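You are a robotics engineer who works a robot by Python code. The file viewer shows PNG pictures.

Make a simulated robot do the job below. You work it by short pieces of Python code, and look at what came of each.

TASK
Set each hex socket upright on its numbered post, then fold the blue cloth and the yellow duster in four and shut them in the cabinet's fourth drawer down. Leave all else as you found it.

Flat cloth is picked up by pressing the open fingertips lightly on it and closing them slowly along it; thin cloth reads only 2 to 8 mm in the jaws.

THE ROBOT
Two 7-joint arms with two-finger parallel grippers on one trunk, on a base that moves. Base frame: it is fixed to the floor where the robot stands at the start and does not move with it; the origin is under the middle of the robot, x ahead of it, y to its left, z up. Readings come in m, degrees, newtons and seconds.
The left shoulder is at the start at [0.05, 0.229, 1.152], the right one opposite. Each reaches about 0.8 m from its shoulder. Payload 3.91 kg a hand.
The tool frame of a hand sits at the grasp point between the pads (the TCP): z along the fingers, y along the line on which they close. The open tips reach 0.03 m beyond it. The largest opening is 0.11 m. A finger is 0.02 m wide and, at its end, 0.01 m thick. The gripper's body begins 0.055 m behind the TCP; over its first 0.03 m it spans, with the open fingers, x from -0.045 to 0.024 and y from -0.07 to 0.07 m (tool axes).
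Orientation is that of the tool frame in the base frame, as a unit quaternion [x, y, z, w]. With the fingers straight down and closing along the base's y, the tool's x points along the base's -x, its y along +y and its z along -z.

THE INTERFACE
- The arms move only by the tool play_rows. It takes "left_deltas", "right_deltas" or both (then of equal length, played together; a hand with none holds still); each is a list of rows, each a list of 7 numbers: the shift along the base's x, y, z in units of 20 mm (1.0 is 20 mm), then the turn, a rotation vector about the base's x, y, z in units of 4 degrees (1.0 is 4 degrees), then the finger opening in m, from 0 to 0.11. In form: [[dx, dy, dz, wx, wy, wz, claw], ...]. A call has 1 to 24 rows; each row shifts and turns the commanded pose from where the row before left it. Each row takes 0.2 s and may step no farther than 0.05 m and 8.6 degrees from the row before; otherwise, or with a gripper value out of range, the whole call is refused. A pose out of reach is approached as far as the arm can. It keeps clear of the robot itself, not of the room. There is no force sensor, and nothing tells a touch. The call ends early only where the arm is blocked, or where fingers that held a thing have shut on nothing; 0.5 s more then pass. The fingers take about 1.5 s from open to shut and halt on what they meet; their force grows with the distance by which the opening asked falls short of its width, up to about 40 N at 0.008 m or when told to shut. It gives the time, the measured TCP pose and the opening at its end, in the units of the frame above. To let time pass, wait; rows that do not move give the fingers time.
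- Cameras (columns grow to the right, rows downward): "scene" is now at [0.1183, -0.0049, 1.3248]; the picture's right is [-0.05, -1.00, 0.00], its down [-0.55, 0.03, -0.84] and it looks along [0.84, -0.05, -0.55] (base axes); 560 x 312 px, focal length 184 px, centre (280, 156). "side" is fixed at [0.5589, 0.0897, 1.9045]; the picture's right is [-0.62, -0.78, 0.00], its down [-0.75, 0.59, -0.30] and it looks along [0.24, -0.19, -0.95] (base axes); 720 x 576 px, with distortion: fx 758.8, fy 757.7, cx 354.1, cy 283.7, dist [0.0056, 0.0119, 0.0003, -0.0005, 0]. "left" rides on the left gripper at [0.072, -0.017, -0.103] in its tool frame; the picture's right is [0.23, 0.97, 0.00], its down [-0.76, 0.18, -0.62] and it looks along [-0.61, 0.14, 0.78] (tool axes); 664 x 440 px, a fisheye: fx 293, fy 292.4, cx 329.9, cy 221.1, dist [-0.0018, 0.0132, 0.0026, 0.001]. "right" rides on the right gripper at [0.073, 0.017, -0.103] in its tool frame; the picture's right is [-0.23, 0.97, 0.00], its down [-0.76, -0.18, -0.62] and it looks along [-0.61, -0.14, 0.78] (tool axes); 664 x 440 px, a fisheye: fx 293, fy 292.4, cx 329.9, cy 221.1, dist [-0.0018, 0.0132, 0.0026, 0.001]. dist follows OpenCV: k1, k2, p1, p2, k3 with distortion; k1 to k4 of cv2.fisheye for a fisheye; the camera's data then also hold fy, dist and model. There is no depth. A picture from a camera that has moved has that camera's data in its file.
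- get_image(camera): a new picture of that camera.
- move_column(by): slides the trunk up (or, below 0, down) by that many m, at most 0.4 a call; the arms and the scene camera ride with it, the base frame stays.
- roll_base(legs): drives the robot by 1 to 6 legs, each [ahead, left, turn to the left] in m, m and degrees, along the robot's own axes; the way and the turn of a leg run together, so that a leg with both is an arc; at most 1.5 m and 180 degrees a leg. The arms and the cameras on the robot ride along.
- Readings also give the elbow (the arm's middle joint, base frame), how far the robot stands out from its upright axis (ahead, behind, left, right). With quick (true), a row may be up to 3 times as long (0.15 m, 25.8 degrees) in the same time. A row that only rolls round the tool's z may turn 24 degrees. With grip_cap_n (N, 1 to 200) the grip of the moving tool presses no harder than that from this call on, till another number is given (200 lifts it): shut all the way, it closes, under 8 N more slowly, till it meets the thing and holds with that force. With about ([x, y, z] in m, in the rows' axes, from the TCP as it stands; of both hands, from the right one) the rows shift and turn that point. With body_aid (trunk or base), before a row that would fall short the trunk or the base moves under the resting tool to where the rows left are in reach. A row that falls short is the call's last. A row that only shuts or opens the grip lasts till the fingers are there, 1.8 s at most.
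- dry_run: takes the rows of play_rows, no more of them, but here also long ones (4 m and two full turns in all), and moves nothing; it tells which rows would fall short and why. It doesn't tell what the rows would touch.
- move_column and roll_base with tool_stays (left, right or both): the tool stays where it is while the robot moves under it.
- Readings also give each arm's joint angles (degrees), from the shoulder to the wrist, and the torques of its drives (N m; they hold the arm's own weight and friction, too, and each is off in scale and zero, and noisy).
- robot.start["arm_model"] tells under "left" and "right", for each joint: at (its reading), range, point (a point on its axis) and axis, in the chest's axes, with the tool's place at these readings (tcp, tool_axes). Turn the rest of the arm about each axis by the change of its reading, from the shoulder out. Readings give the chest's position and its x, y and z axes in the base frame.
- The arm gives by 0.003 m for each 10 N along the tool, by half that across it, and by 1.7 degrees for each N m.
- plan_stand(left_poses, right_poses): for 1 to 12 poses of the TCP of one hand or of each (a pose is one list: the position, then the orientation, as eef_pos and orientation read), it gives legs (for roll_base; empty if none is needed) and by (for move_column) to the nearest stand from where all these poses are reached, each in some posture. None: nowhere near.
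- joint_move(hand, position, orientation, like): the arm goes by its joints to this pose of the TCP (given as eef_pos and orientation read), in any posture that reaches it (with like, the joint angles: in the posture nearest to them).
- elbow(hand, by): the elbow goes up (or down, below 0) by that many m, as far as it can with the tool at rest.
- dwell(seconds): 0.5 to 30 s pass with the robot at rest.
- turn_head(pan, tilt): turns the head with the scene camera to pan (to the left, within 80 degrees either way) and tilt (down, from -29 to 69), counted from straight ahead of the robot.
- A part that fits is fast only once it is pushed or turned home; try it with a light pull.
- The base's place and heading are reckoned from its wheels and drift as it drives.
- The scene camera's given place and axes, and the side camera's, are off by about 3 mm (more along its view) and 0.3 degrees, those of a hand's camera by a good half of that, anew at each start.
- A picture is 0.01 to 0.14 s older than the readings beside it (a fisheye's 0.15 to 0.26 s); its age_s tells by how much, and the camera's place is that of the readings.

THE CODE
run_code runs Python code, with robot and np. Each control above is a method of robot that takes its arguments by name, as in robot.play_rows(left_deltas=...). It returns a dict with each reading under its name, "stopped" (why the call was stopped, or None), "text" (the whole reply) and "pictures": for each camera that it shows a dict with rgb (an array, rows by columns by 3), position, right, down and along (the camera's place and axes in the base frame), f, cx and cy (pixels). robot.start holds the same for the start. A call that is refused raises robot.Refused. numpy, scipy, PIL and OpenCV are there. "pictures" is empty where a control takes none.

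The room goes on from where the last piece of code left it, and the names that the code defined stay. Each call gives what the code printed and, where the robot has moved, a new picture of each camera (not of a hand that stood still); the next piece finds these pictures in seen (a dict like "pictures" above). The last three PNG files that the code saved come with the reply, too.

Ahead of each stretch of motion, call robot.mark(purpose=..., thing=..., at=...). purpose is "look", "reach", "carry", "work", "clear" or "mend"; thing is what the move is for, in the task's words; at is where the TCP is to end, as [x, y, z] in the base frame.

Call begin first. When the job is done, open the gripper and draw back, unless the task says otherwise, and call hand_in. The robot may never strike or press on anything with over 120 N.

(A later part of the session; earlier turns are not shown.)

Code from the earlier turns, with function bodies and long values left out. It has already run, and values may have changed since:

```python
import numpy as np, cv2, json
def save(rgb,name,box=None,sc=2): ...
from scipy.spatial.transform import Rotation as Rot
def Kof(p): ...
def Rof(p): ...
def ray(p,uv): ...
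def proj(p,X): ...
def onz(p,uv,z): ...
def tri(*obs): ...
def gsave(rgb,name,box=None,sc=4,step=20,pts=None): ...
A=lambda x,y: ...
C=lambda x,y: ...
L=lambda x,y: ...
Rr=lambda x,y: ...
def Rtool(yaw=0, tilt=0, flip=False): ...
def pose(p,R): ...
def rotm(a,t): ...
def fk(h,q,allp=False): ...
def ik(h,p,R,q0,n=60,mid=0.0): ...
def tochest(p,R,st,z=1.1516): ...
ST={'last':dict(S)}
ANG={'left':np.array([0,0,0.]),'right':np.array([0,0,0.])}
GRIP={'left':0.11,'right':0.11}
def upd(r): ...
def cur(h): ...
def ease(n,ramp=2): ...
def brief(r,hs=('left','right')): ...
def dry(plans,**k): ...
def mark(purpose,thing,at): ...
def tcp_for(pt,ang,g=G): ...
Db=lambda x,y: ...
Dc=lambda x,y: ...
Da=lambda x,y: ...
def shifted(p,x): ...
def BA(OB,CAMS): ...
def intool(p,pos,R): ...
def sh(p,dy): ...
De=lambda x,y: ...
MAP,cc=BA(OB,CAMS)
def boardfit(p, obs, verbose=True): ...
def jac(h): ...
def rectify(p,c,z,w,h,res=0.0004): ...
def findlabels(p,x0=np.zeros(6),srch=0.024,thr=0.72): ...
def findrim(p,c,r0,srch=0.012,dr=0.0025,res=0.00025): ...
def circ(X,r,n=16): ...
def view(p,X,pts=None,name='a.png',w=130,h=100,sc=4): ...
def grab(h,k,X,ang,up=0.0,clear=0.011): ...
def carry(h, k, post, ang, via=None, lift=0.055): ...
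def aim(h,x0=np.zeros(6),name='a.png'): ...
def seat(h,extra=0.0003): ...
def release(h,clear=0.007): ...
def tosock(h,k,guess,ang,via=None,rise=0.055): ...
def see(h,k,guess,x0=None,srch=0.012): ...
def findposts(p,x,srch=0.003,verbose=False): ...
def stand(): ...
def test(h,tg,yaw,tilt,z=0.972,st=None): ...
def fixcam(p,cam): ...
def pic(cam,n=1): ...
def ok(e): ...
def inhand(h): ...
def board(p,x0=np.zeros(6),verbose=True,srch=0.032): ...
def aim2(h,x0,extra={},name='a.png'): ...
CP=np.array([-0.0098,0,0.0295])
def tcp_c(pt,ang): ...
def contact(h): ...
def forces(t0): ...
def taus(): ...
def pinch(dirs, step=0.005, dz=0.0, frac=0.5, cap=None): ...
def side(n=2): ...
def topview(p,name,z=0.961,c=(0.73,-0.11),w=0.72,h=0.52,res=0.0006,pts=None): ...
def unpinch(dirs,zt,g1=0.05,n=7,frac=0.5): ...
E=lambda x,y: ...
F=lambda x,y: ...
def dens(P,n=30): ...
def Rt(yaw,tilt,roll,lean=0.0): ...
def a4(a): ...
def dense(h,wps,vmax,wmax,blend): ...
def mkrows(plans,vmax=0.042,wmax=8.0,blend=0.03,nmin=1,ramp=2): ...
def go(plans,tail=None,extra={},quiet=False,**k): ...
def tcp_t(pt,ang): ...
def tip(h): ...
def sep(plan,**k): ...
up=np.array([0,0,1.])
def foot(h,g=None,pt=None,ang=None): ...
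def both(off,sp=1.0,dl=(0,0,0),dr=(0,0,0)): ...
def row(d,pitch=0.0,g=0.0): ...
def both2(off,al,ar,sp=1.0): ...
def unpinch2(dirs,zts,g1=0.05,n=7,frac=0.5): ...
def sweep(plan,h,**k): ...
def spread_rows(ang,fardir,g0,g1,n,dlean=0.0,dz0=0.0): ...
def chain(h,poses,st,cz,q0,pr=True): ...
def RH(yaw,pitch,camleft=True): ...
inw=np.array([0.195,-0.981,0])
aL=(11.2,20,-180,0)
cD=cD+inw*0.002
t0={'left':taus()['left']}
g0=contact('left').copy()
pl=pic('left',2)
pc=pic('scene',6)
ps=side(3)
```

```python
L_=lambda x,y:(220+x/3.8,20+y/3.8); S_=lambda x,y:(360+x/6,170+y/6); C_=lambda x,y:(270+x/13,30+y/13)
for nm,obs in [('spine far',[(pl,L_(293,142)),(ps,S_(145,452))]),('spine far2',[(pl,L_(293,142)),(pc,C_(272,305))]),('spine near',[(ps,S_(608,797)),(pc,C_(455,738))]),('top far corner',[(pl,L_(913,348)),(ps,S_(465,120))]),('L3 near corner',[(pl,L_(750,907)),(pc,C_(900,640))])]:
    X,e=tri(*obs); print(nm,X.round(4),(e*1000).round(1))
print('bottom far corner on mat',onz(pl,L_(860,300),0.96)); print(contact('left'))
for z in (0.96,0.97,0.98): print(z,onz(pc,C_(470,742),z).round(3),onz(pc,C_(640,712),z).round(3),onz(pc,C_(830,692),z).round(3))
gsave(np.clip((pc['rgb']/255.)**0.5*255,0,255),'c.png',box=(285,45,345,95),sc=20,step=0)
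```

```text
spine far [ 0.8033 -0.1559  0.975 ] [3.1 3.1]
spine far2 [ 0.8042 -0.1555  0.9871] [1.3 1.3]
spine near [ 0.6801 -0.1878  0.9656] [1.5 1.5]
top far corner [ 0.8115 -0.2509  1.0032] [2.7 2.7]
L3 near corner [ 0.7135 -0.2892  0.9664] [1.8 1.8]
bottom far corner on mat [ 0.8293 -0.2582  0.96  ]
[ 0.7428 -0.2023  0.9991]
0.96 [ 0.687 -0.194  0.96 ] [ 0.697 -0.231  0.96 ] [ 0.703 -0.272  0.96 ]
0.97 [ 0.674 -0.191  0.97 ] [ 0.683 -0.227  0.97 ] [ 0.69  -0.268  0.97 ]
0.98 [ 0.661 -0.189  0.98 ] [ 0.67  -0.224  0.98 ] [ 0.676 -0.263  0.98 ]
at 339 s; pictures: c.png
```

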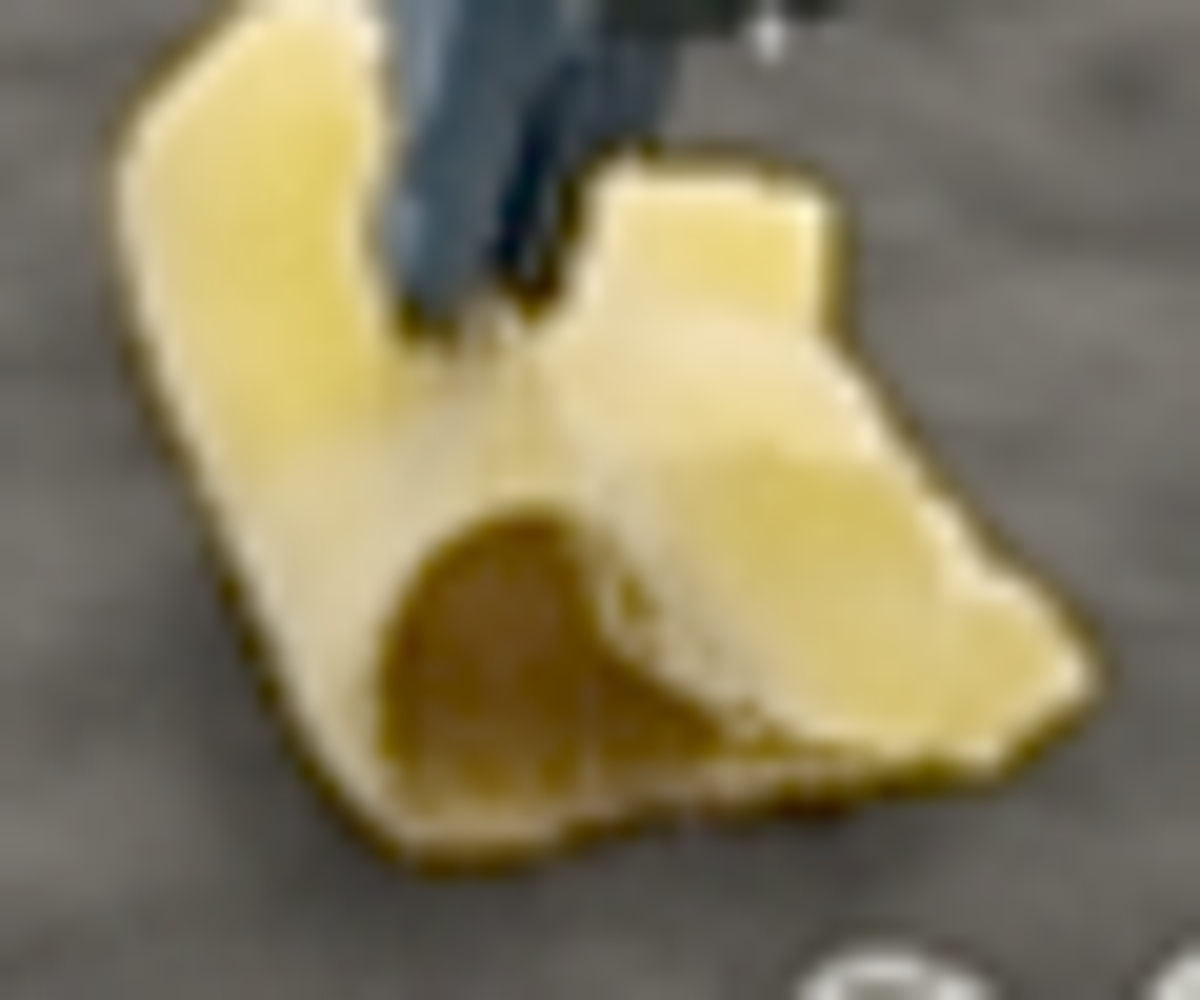

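```python
mark('mend','yellow duster',tcp_c(g0-inw*0.019,aL))
r=go({'left':[(tcp_c(g0+up*0.004,aL),aL,0.0,0.4)]},quiet=True)
t0={'left':taus()['left']}
r=unpinch2({'left':-inw},{'left':0.9595},g1=0.043,n=6); forces(t0)
pl=pic('left',2); gsave(pl['rgb'],'a.png',box=(220,20,540,280),sc=3.8,step=0)
pc=pic('scene',4); gsave(pc['rgb'],'c.png',box=(270,30,360,100),sc=13,step=0)
```

```text
left 5 rows; off mm [ 0.2  0.5 -0.6] deg [-0.27  0.31  0.06]
t 342.3 stopped: None
  left [ 0.7361 -0.1751  0.9919] gap 0.0427 q [ 108.   -7. -117.   60.  -80.   69.   76.] tau [14.44  3.13  3.23 -2.87 -0.1   0.08  0.01]
left force ~ [ 0.8 -1.   2.1] contact pt [ 0.7371 -0.175   0.9608]
at 342 s; pictures: scene, left, side, a.png, c.png
```

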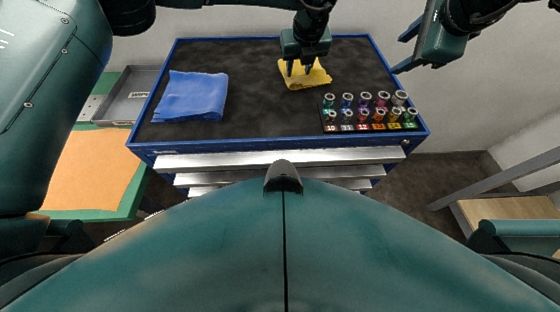

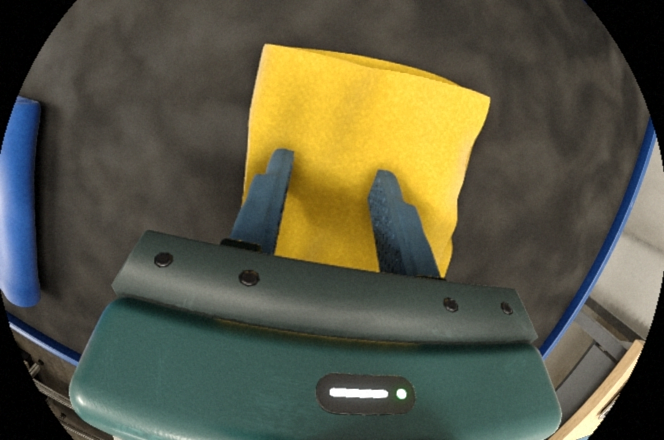

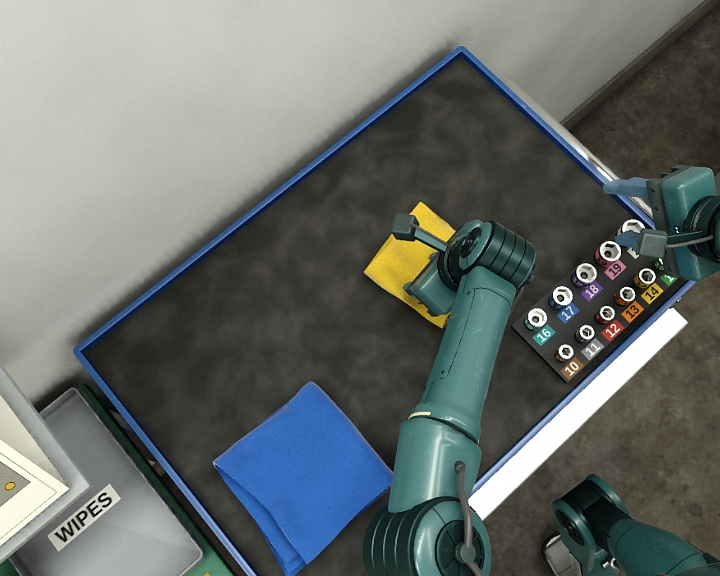

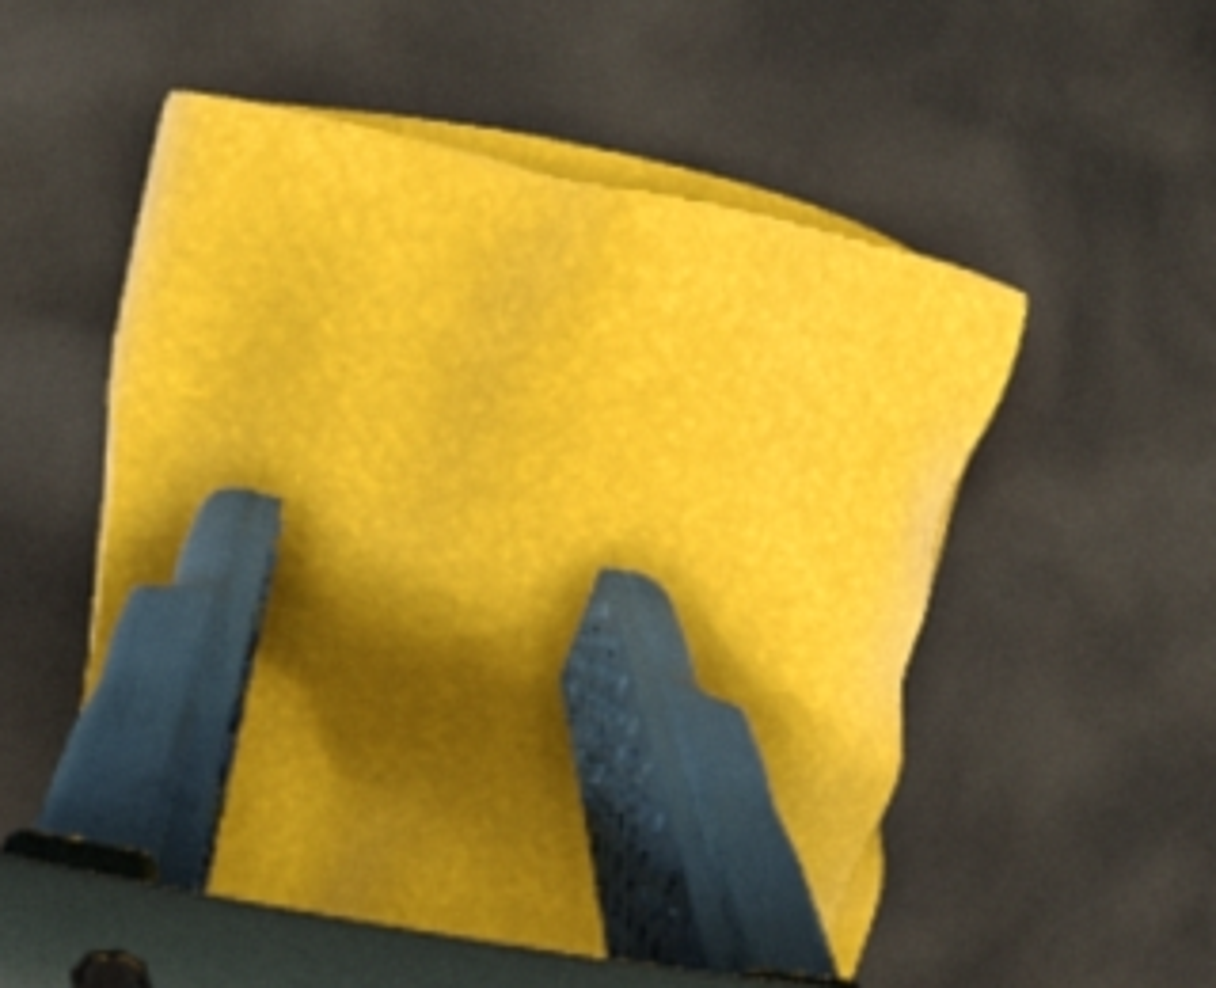

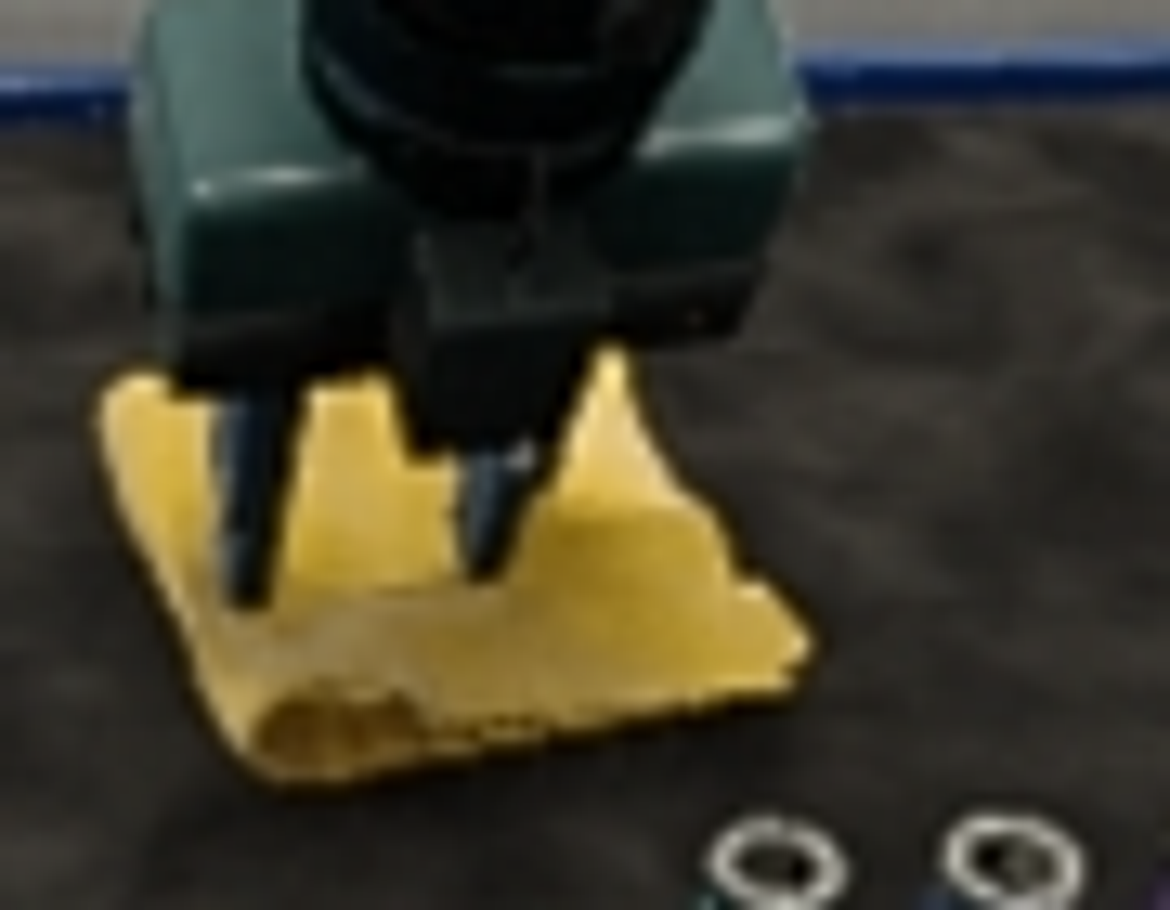

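```python
topview(pl,'a.png',0.964,(0.745,-0.18),0.2,0.18,0.00022,foot('left'))
ps=side(3); topview(ps,'t1.png',0.964,(0.745,-0.18),0.2,0.18,0.00022)
```

```text
at 342 s; pictures: a.png, t1.png
```

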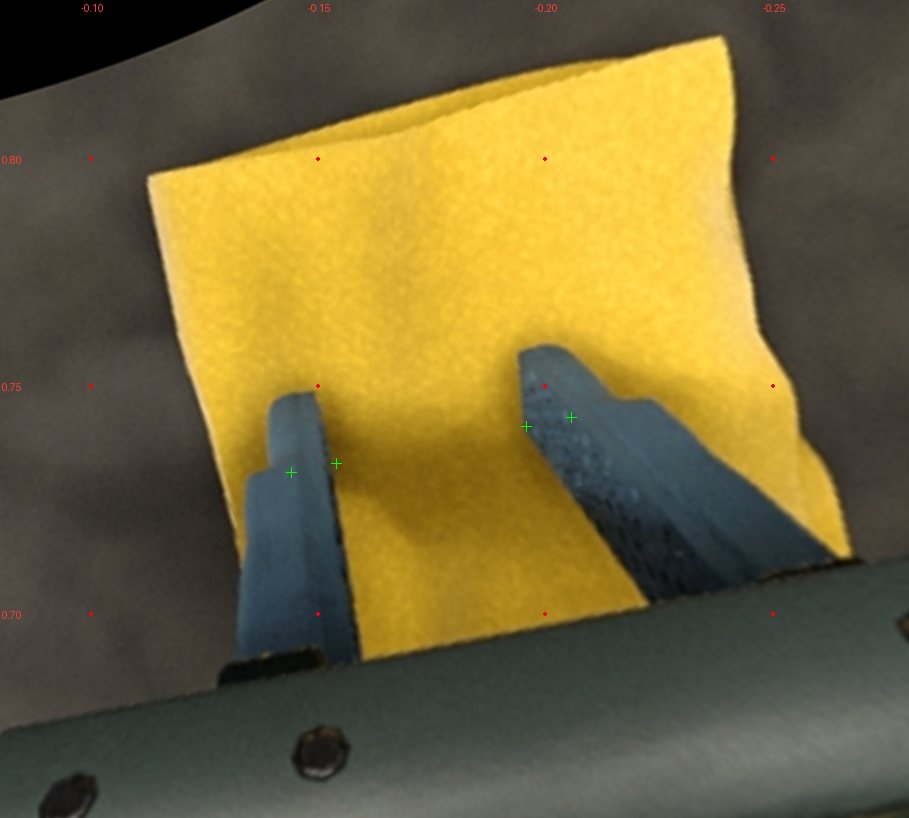

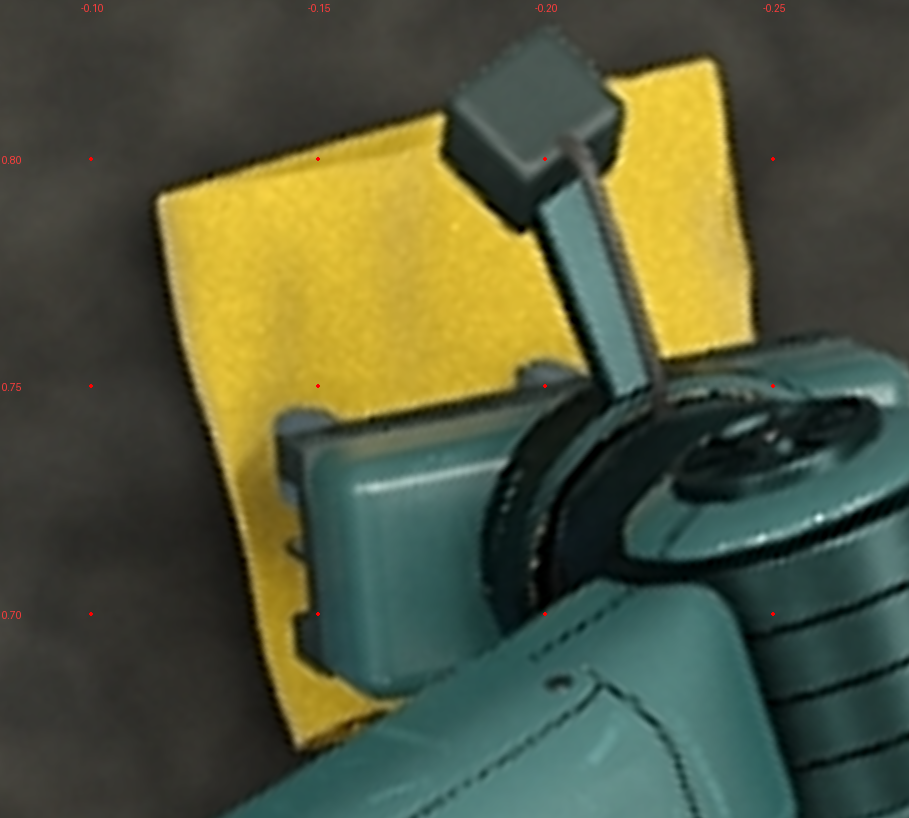

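```python
def tcp_in(P,g,ang,inward):
    R=Rt(*ang); y=R[:,1]*np.sign(R[:,1]@inward); return np.array(P)-y*g/2-R@CP
def p_in(h,inward):
    R=cur(h)[1]; y=R[:,1]*np.sign(R[:,1]@inward); return contact(h)+y*ST['last'][h+'_finger_gap']/2
sp=np.array([0.967,0.254,0]); inw=np.array([0.254,-0.967,0])
Pin=np.array([0.735,-0.1275,0.9585])+inw*0.020-sp*0.009; aL=(14.7,20,-180,-5.5); a0=tuple(ANG['left'])
l0=contact('left').copy()
plan={'left':[(tcp_c(l0+up*0.02,a0),a0,0.042,0.5),(tcp_in(Pin+up*0.022,0.029,aL,inw),aL,0.029,0.5),(tcp_in(Pin+up*0.012,0.029,aL,inw),aL,0.029,0.3)]}
mark('mend','yellow duster',plan['left'][-1][0])
r=go(plan,blend=0.008); t0={'left':taus()['left']}
pl=pic('left',2); topview(pl,'a.png',0.962,(0.745,-0.16),0.2,0.18,0.00022,foot('left')); print(p_in('left',inw),Pin)
```

```text
left 6 rows; off mm [ 0.7  0.2 -1.6] deg [ 0.34  0.05 -0.19]
t 344.0 stopped: None
  left [ 0.7268 -0.1323  0.9984] gap 0.0304 q [ 111.    4. -117.   74.  -82.   64.   84.] tau [14.95  2.04  4.88 -3.6  -0.22 -0.14 -0.04]
[ 0.7322 -0.1494  0.9688] [ 0.7314 -0.1491  0.9585]
at 344 s; pictures: scene, left, side, a.png
```

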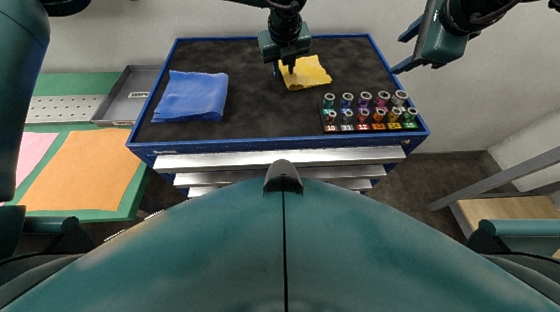

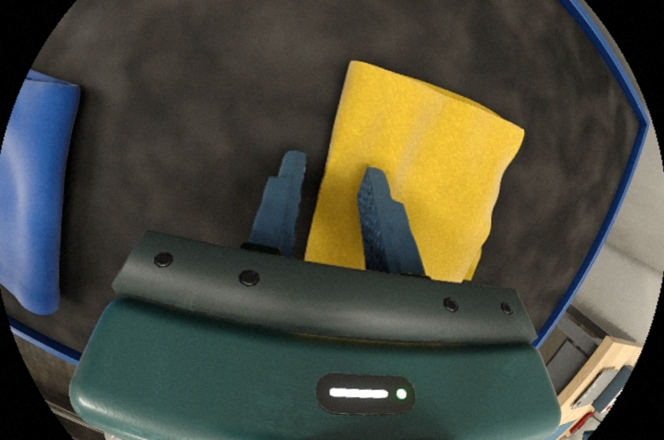

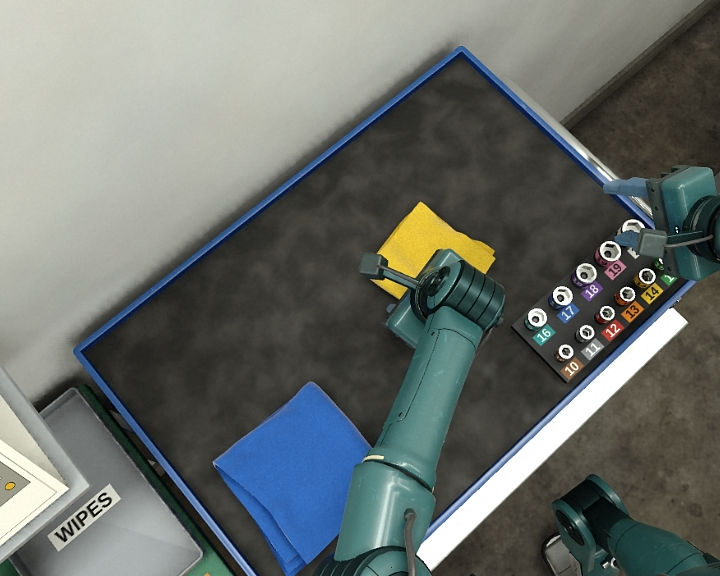

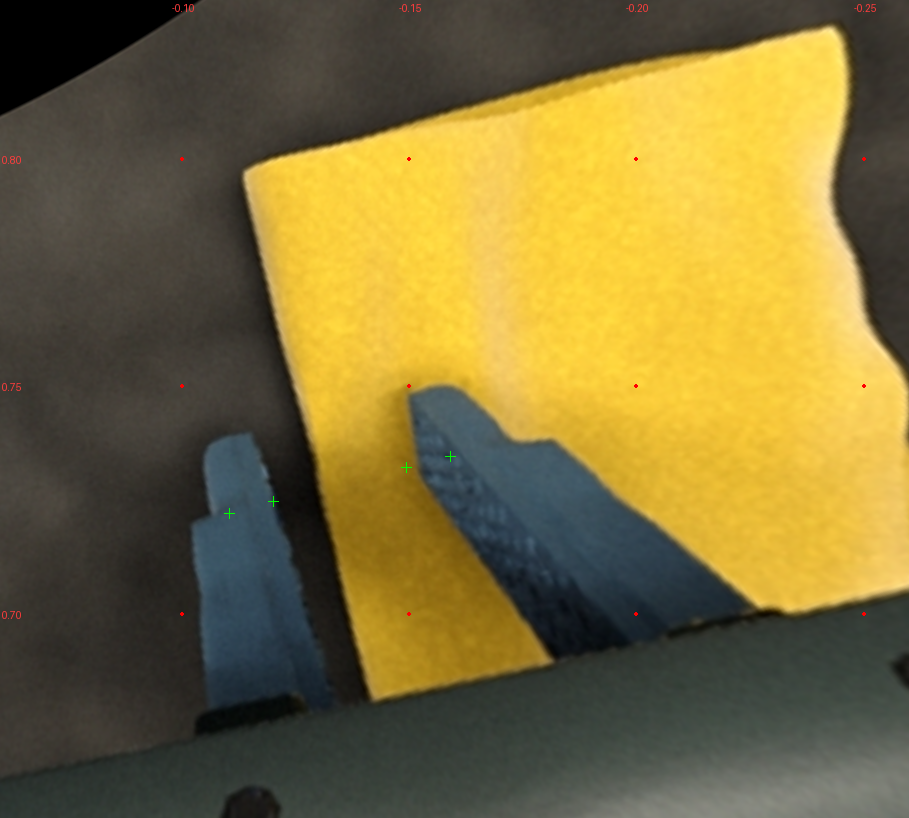

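```python
def edge_rows(ang,inward,g0,gend,lean1,step=0.005):
    n=int((g0-0.013)/step)+1; gs=list(np.linspace(g0,0.013,n+1)[1:]); act=gs+[max(gend,0.013-(0.013-gend)*0.65),gend,gend]; cmd=gs+[0.0,0.0,0.0]
    rows=[]; p=tcp_in([0,0,0],g0,ang,inward); R=Rt(*ang)
    for g,c in zip(act,cmd):
        a=(ang[0],ang[1],ang[2],ang[3]+(lean1-ang[3])*(g0-g)/(g0-gend)); q=tcp_in([0,0,0],g,a,inward); S=Rt(*a)
        rows.append([float(v) for v in list((q-p)/0.02)+list(np.degrees(Rot.from_matrix(S@R.T).as_rotvec())/4)+[c]]); p,R=q,S
    return rows
mark('reach','yellow duster',tcp_in(Pin,0.029,aL,inw))
r=go({'left':[(tcp_in(Pin,0.029,aL,inw),aL,0.029,0.25)]},quiet=True); forces(t0); print(p_in('left',inw))
dz=p_in('left',inw)[2]-Pin[2]
if 0.001<dz<0.005:
    r=upd(robot.play_rows(left_deltas=edge_rows(aL,inw,0.029,0.005,-11),grip_cap_n=20)); brief(r,['left']); ANG['left'][3]=-11; GRIP['left']=0.0
    pl=pic('left',2); gsave(pl['rgb'],'a.png',box=(220,20,540,280),sc=3.8,step=0)
    pc=pic('scene',4); gsave(pc['rgb'],'c.png',box=(260,30,350,100),sc=13,step=0)
```

```text
left 3 rows; off mm [0.7 0.3 2.1] deg [-0.19 -0.13  0.31]
left force ~ [ 4.  -2.   1.6] contact pt [ 0.7285 -0.135   0.9592]
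[ 0.7324 -0.1496  0.9607]
t 346.3 stopped: None
  left [ 0.7281 -0.1412  0.9894] gap 0.0042 q [ 110.    6. -116.   77.  -84.   58.   87.] tau [14.15  1.81  4.56 -2.36 -0.09 -0.29  0.03]
at 346 s; pictures: scene, left, side, a.png, c.png
```

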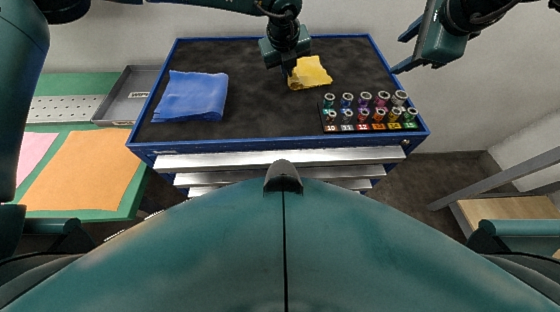

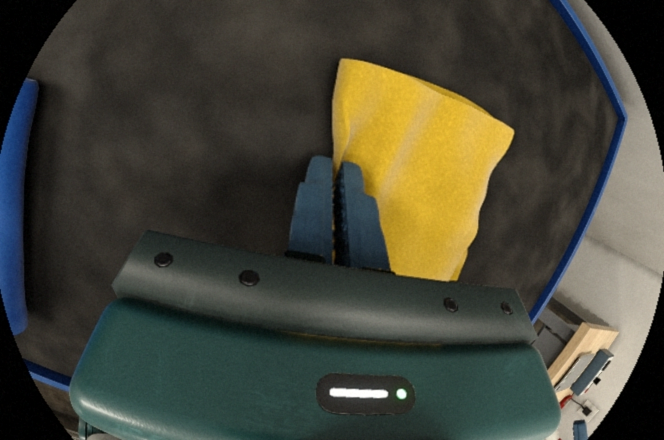

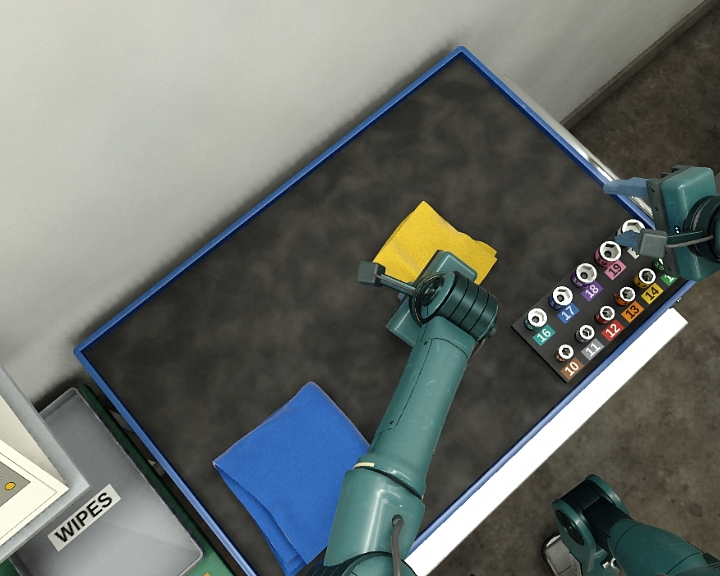

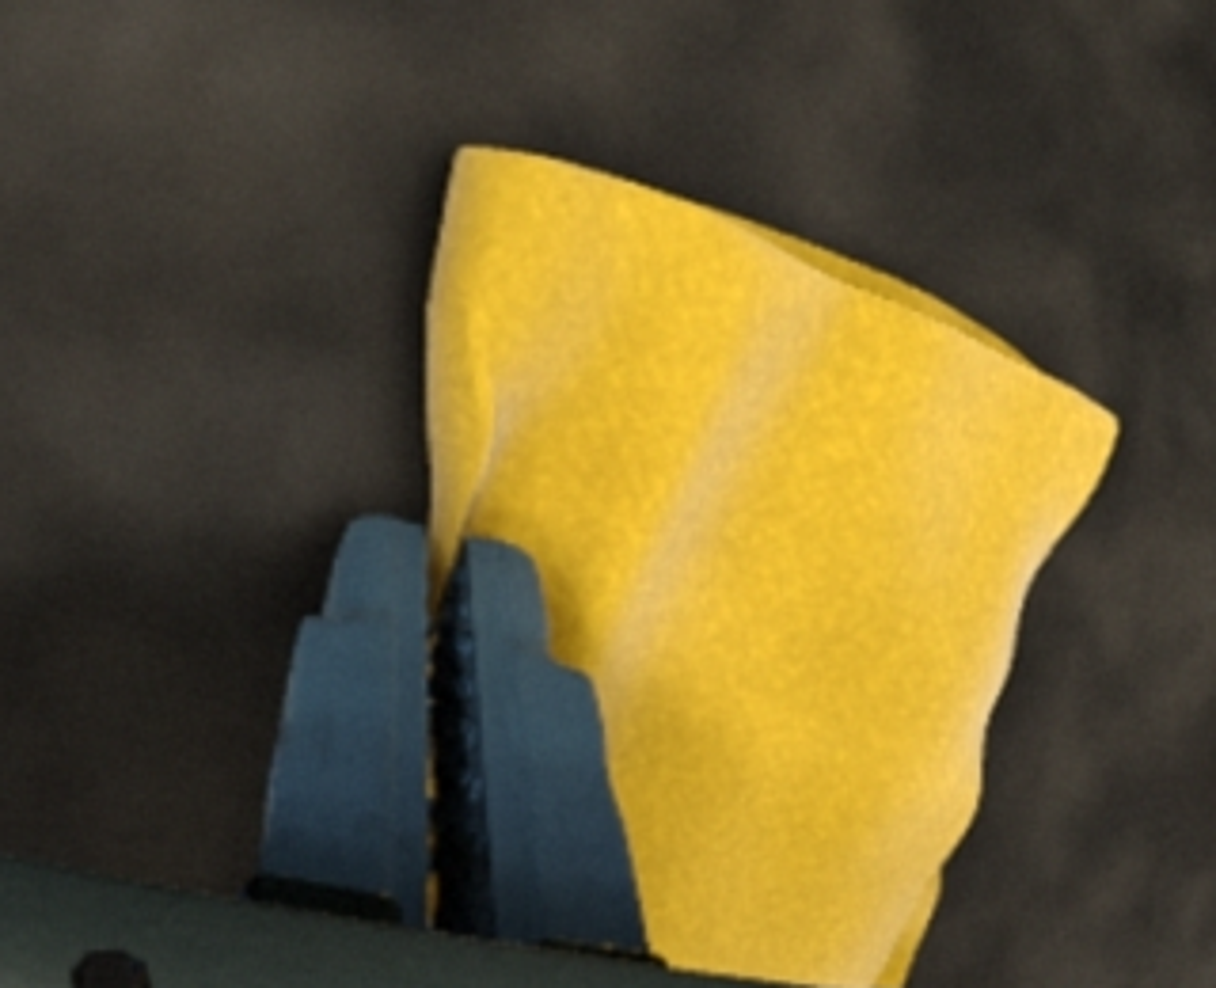

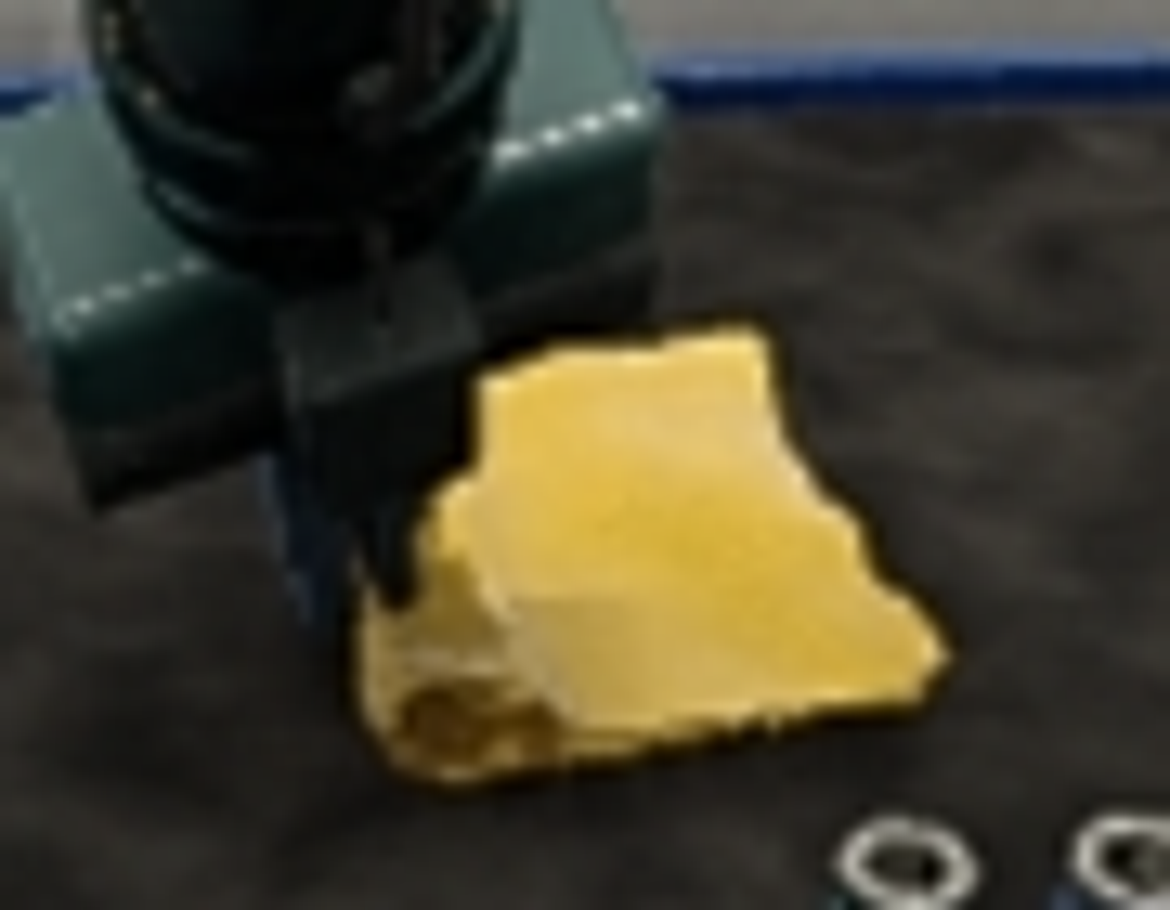

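```python
g0=contact('left').copy(); aL=(14.7,20,-180,-11); hL=(18,20,-180,-11)
plan={'left':[(tcp_c(g0+up*0.07+inw*0.015,aL),aL,0.0,0.45),(tcp_c([0.70,-0.13,1.095],aL),aL,0.0,0.6),(tcp_c([0.62,-0.06,1.115],hL),hL,0.0,0.7)]}
r=dry(plan,blend=0.025)
if 'every row' in r['text']:
    mark('carry','yellow duster',plan['left'][-1][0])
    r=go(plan,blend=0.025)
    pl=pic('left',2); gsave(pl['rgb'],'a.png',box=(220,20,540,280),sc=3.8,step=0)
    pc=pic('scene',4); gsave(pc['rgb'],'c.png',box=(200,0,320,100),sc=10,step=0)
```

```text
13 rows; every row is in reach
left 13 rows; off mm [ 0.1 -0.2 -0.5] deg [ 0.08  0.41 -0.1 ]
t 349.3 stopped: None
  left [ 0.6174 -0.0548  1.145 ] gap 0.0038 q [ 132.   27. -109.  104.  -73.   74.   93.] tau [11.49  0.22  5.04 -4.37 -0.18 -0.1   0.  ]
at 350 s; pictures: scene, left, side, a.png, c.png
```

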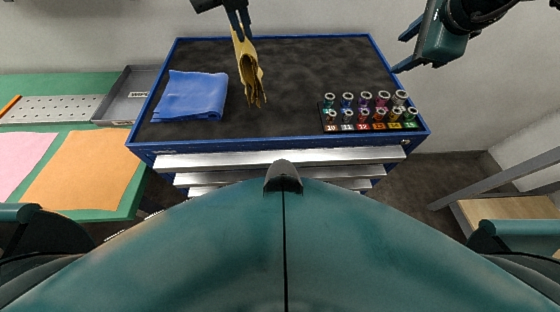

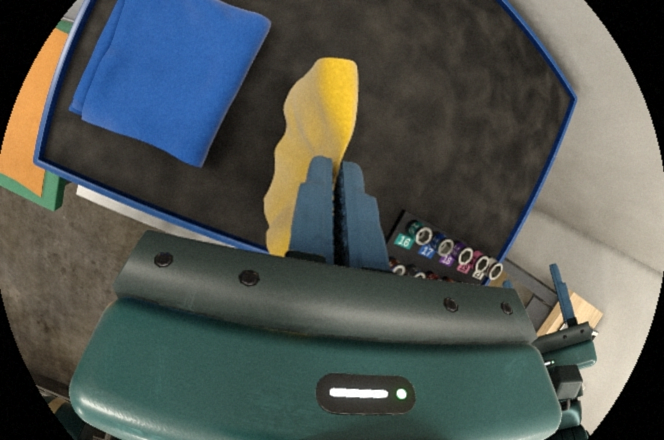

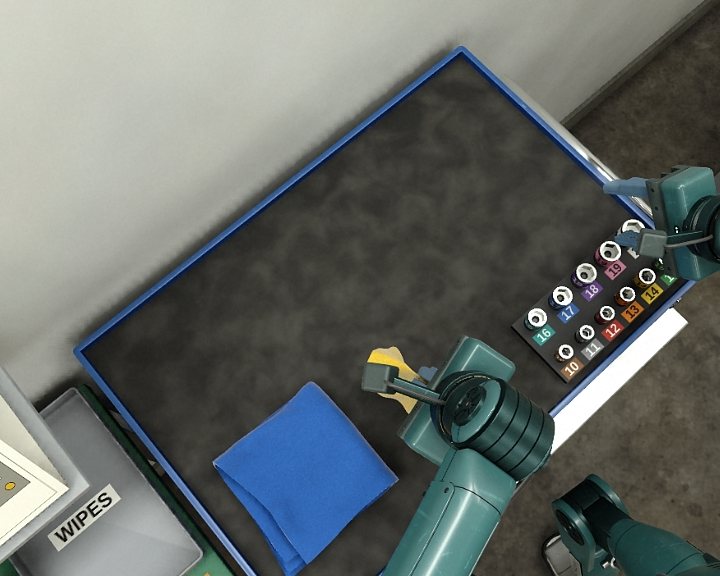

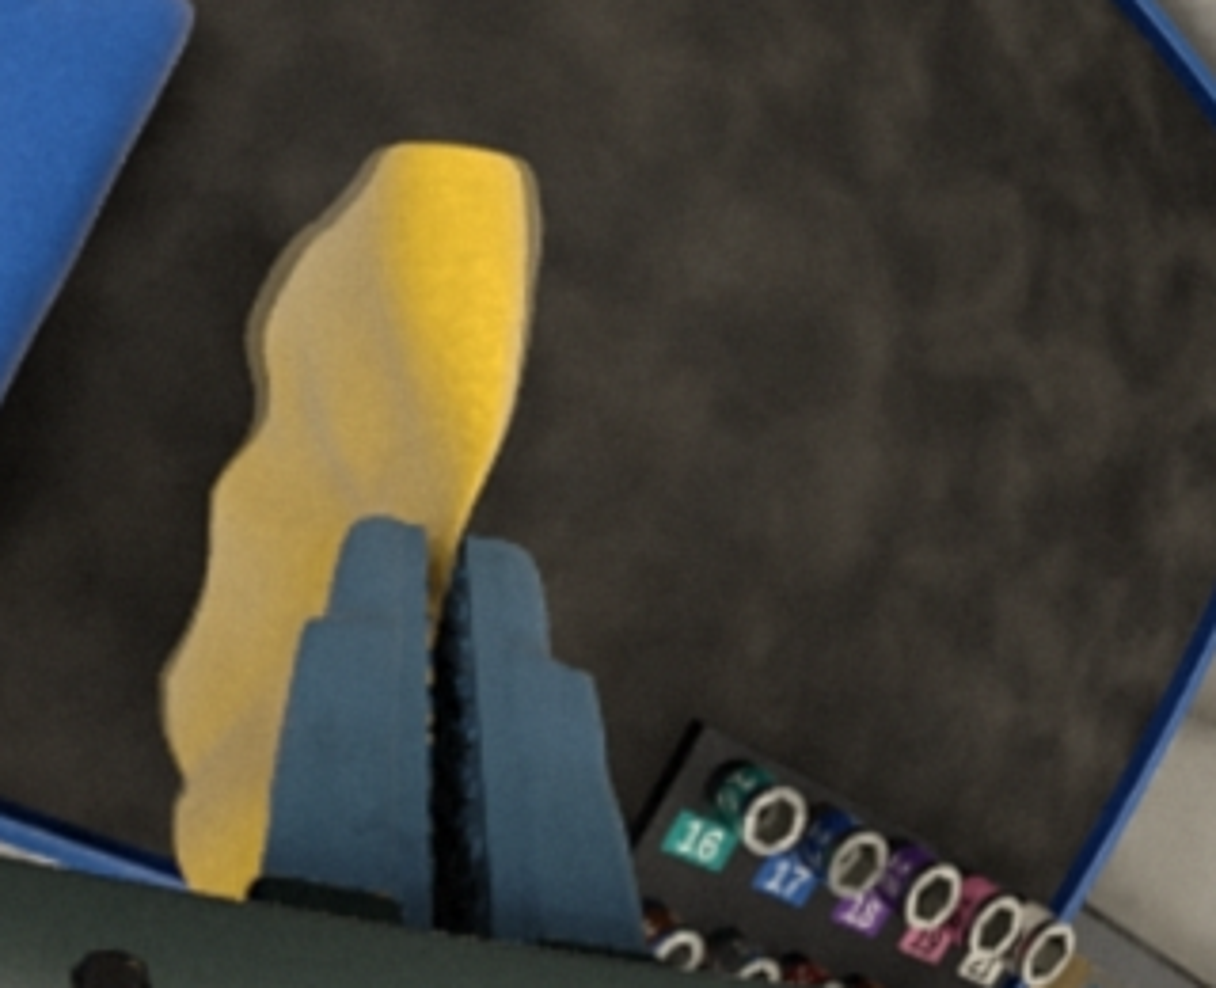

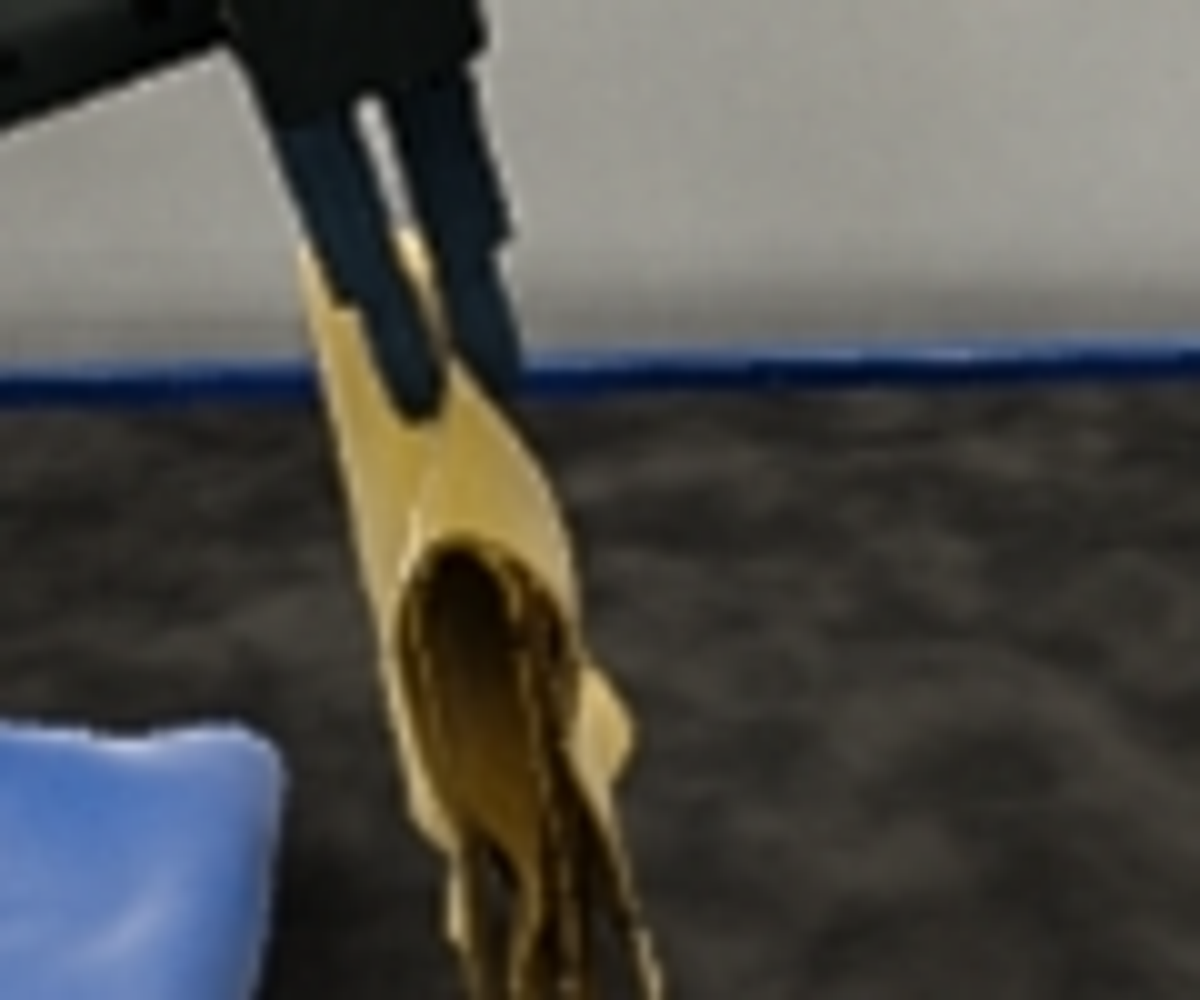

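```python
st0,cz0=stand(); print(st0,cz0)
mark('carry','yellow duster',[0.35,-0.13,1.145])
r=upd(robot.roll_base(legs=[[-0.274,0.0145,-15.0]])); brief(r)
st1,cz1=stand(); print(st1,cz1,r['stands out'])
for h in ('left','right'):
    ANG[h][0]+=st1[2]-st0[2]; print(h,np.degrees(Rot.from_matrix(cur(h)[1]@Rt(*ANG[h]).T).as_rotvec()).round(2))
pc=pic('scene',5); gsave(pc['rgb'],'c.png',box=(60,0,420,230),sc=4,step=20)
```

```text
(0.1606, -0.1207, np.float64(-0.06875490241335828)) 1.1504
t 352.7 stopped: None
  left [ 0.3439 -0.1275  1.1448] gap 0.0038 q [ 132.   27. -109.  104.  -73.   74.   93.] tau [11.3   1.26  5.05 -3.86 -0.31 -0.22  0.01]
  right [ 0.2633 -0.4328  1.0976] gap 0.0549 q [ 108.   66.  -90.  126. -105.   80.  -17.] tau [ 9.56 -2.47  5.99 -1.97 -0.56 -0.3  -0.07]
(-0.1146, -0.0699, np.float64(-15.433017878308247)) 1.1506 [0.51, 0.3, 0.42, 0.56]
left [ 0.28  0.34 -0.12]
right [-0.08 -0.27  0.16]
at 354 s; pictures: scene, right, left, side, c.png
```

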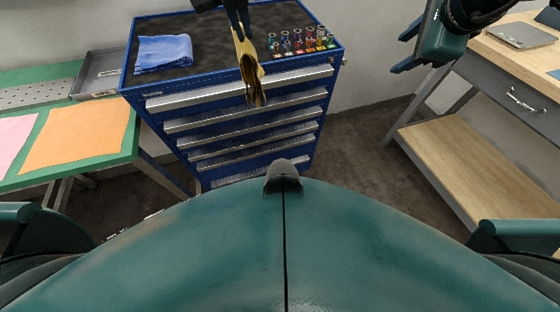

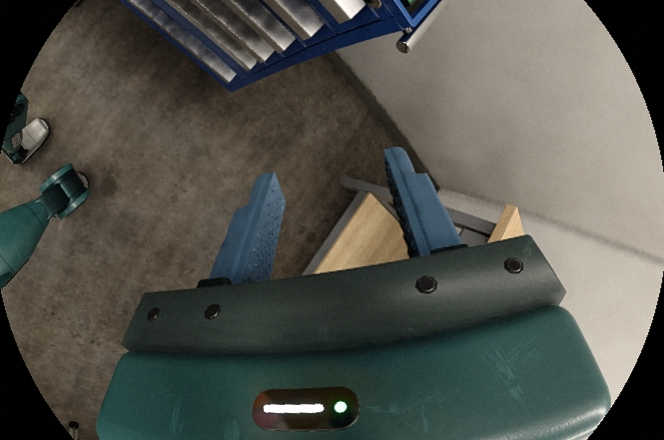

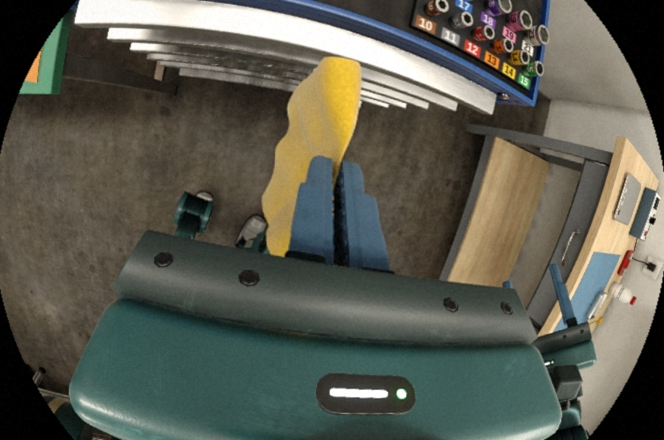

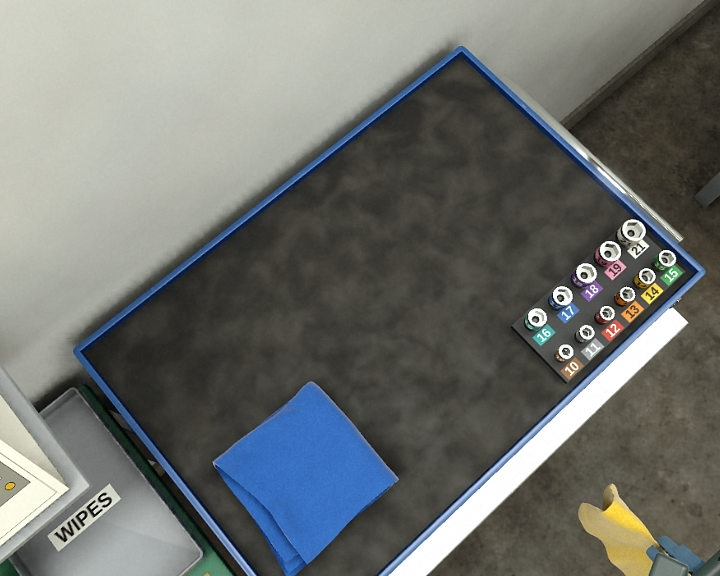

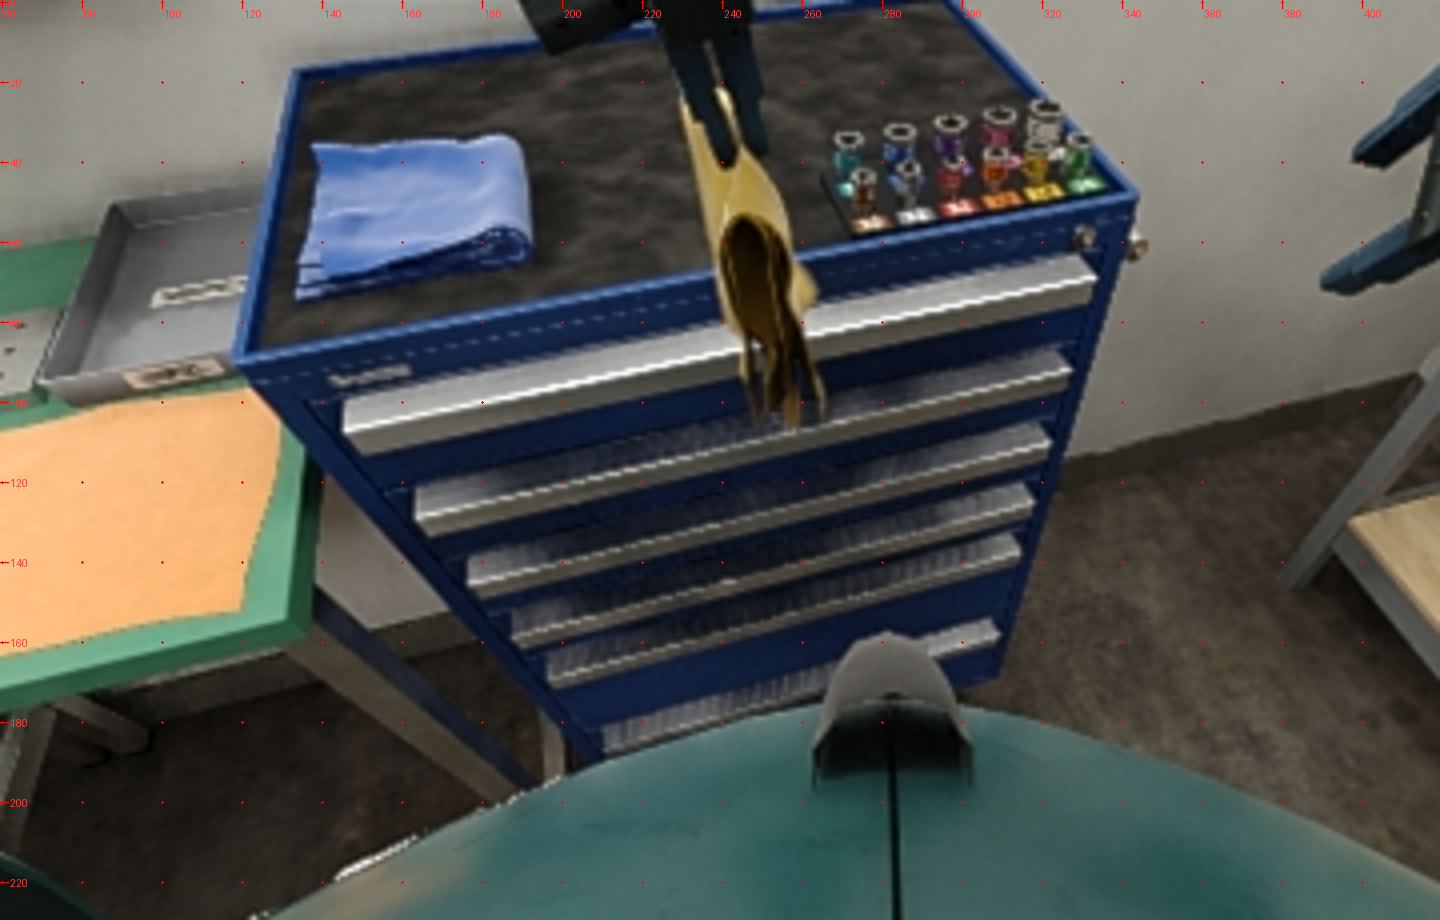

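```python
pl=pic('left',4); pr=pic('right',4); pc=pic('scene',8)
print(MAP if len(str(MAP))<900 else type(MAP))
gsave(pl['rgb'],'a.png',box=(340,0,560,125),sc=6.5,step=20)
gsave(pr['rgb'],'b.png',box=(200,0,440,100),sc=6,step=20)
gsave(np.clip(pc['rgb']*1.4,0,255),'c.png',box=(255,20,355,175),sc=7.5,step=10)
```

```text
<class 'dict'>
at 354 s; pictures: a.png, b.png, c.png
```

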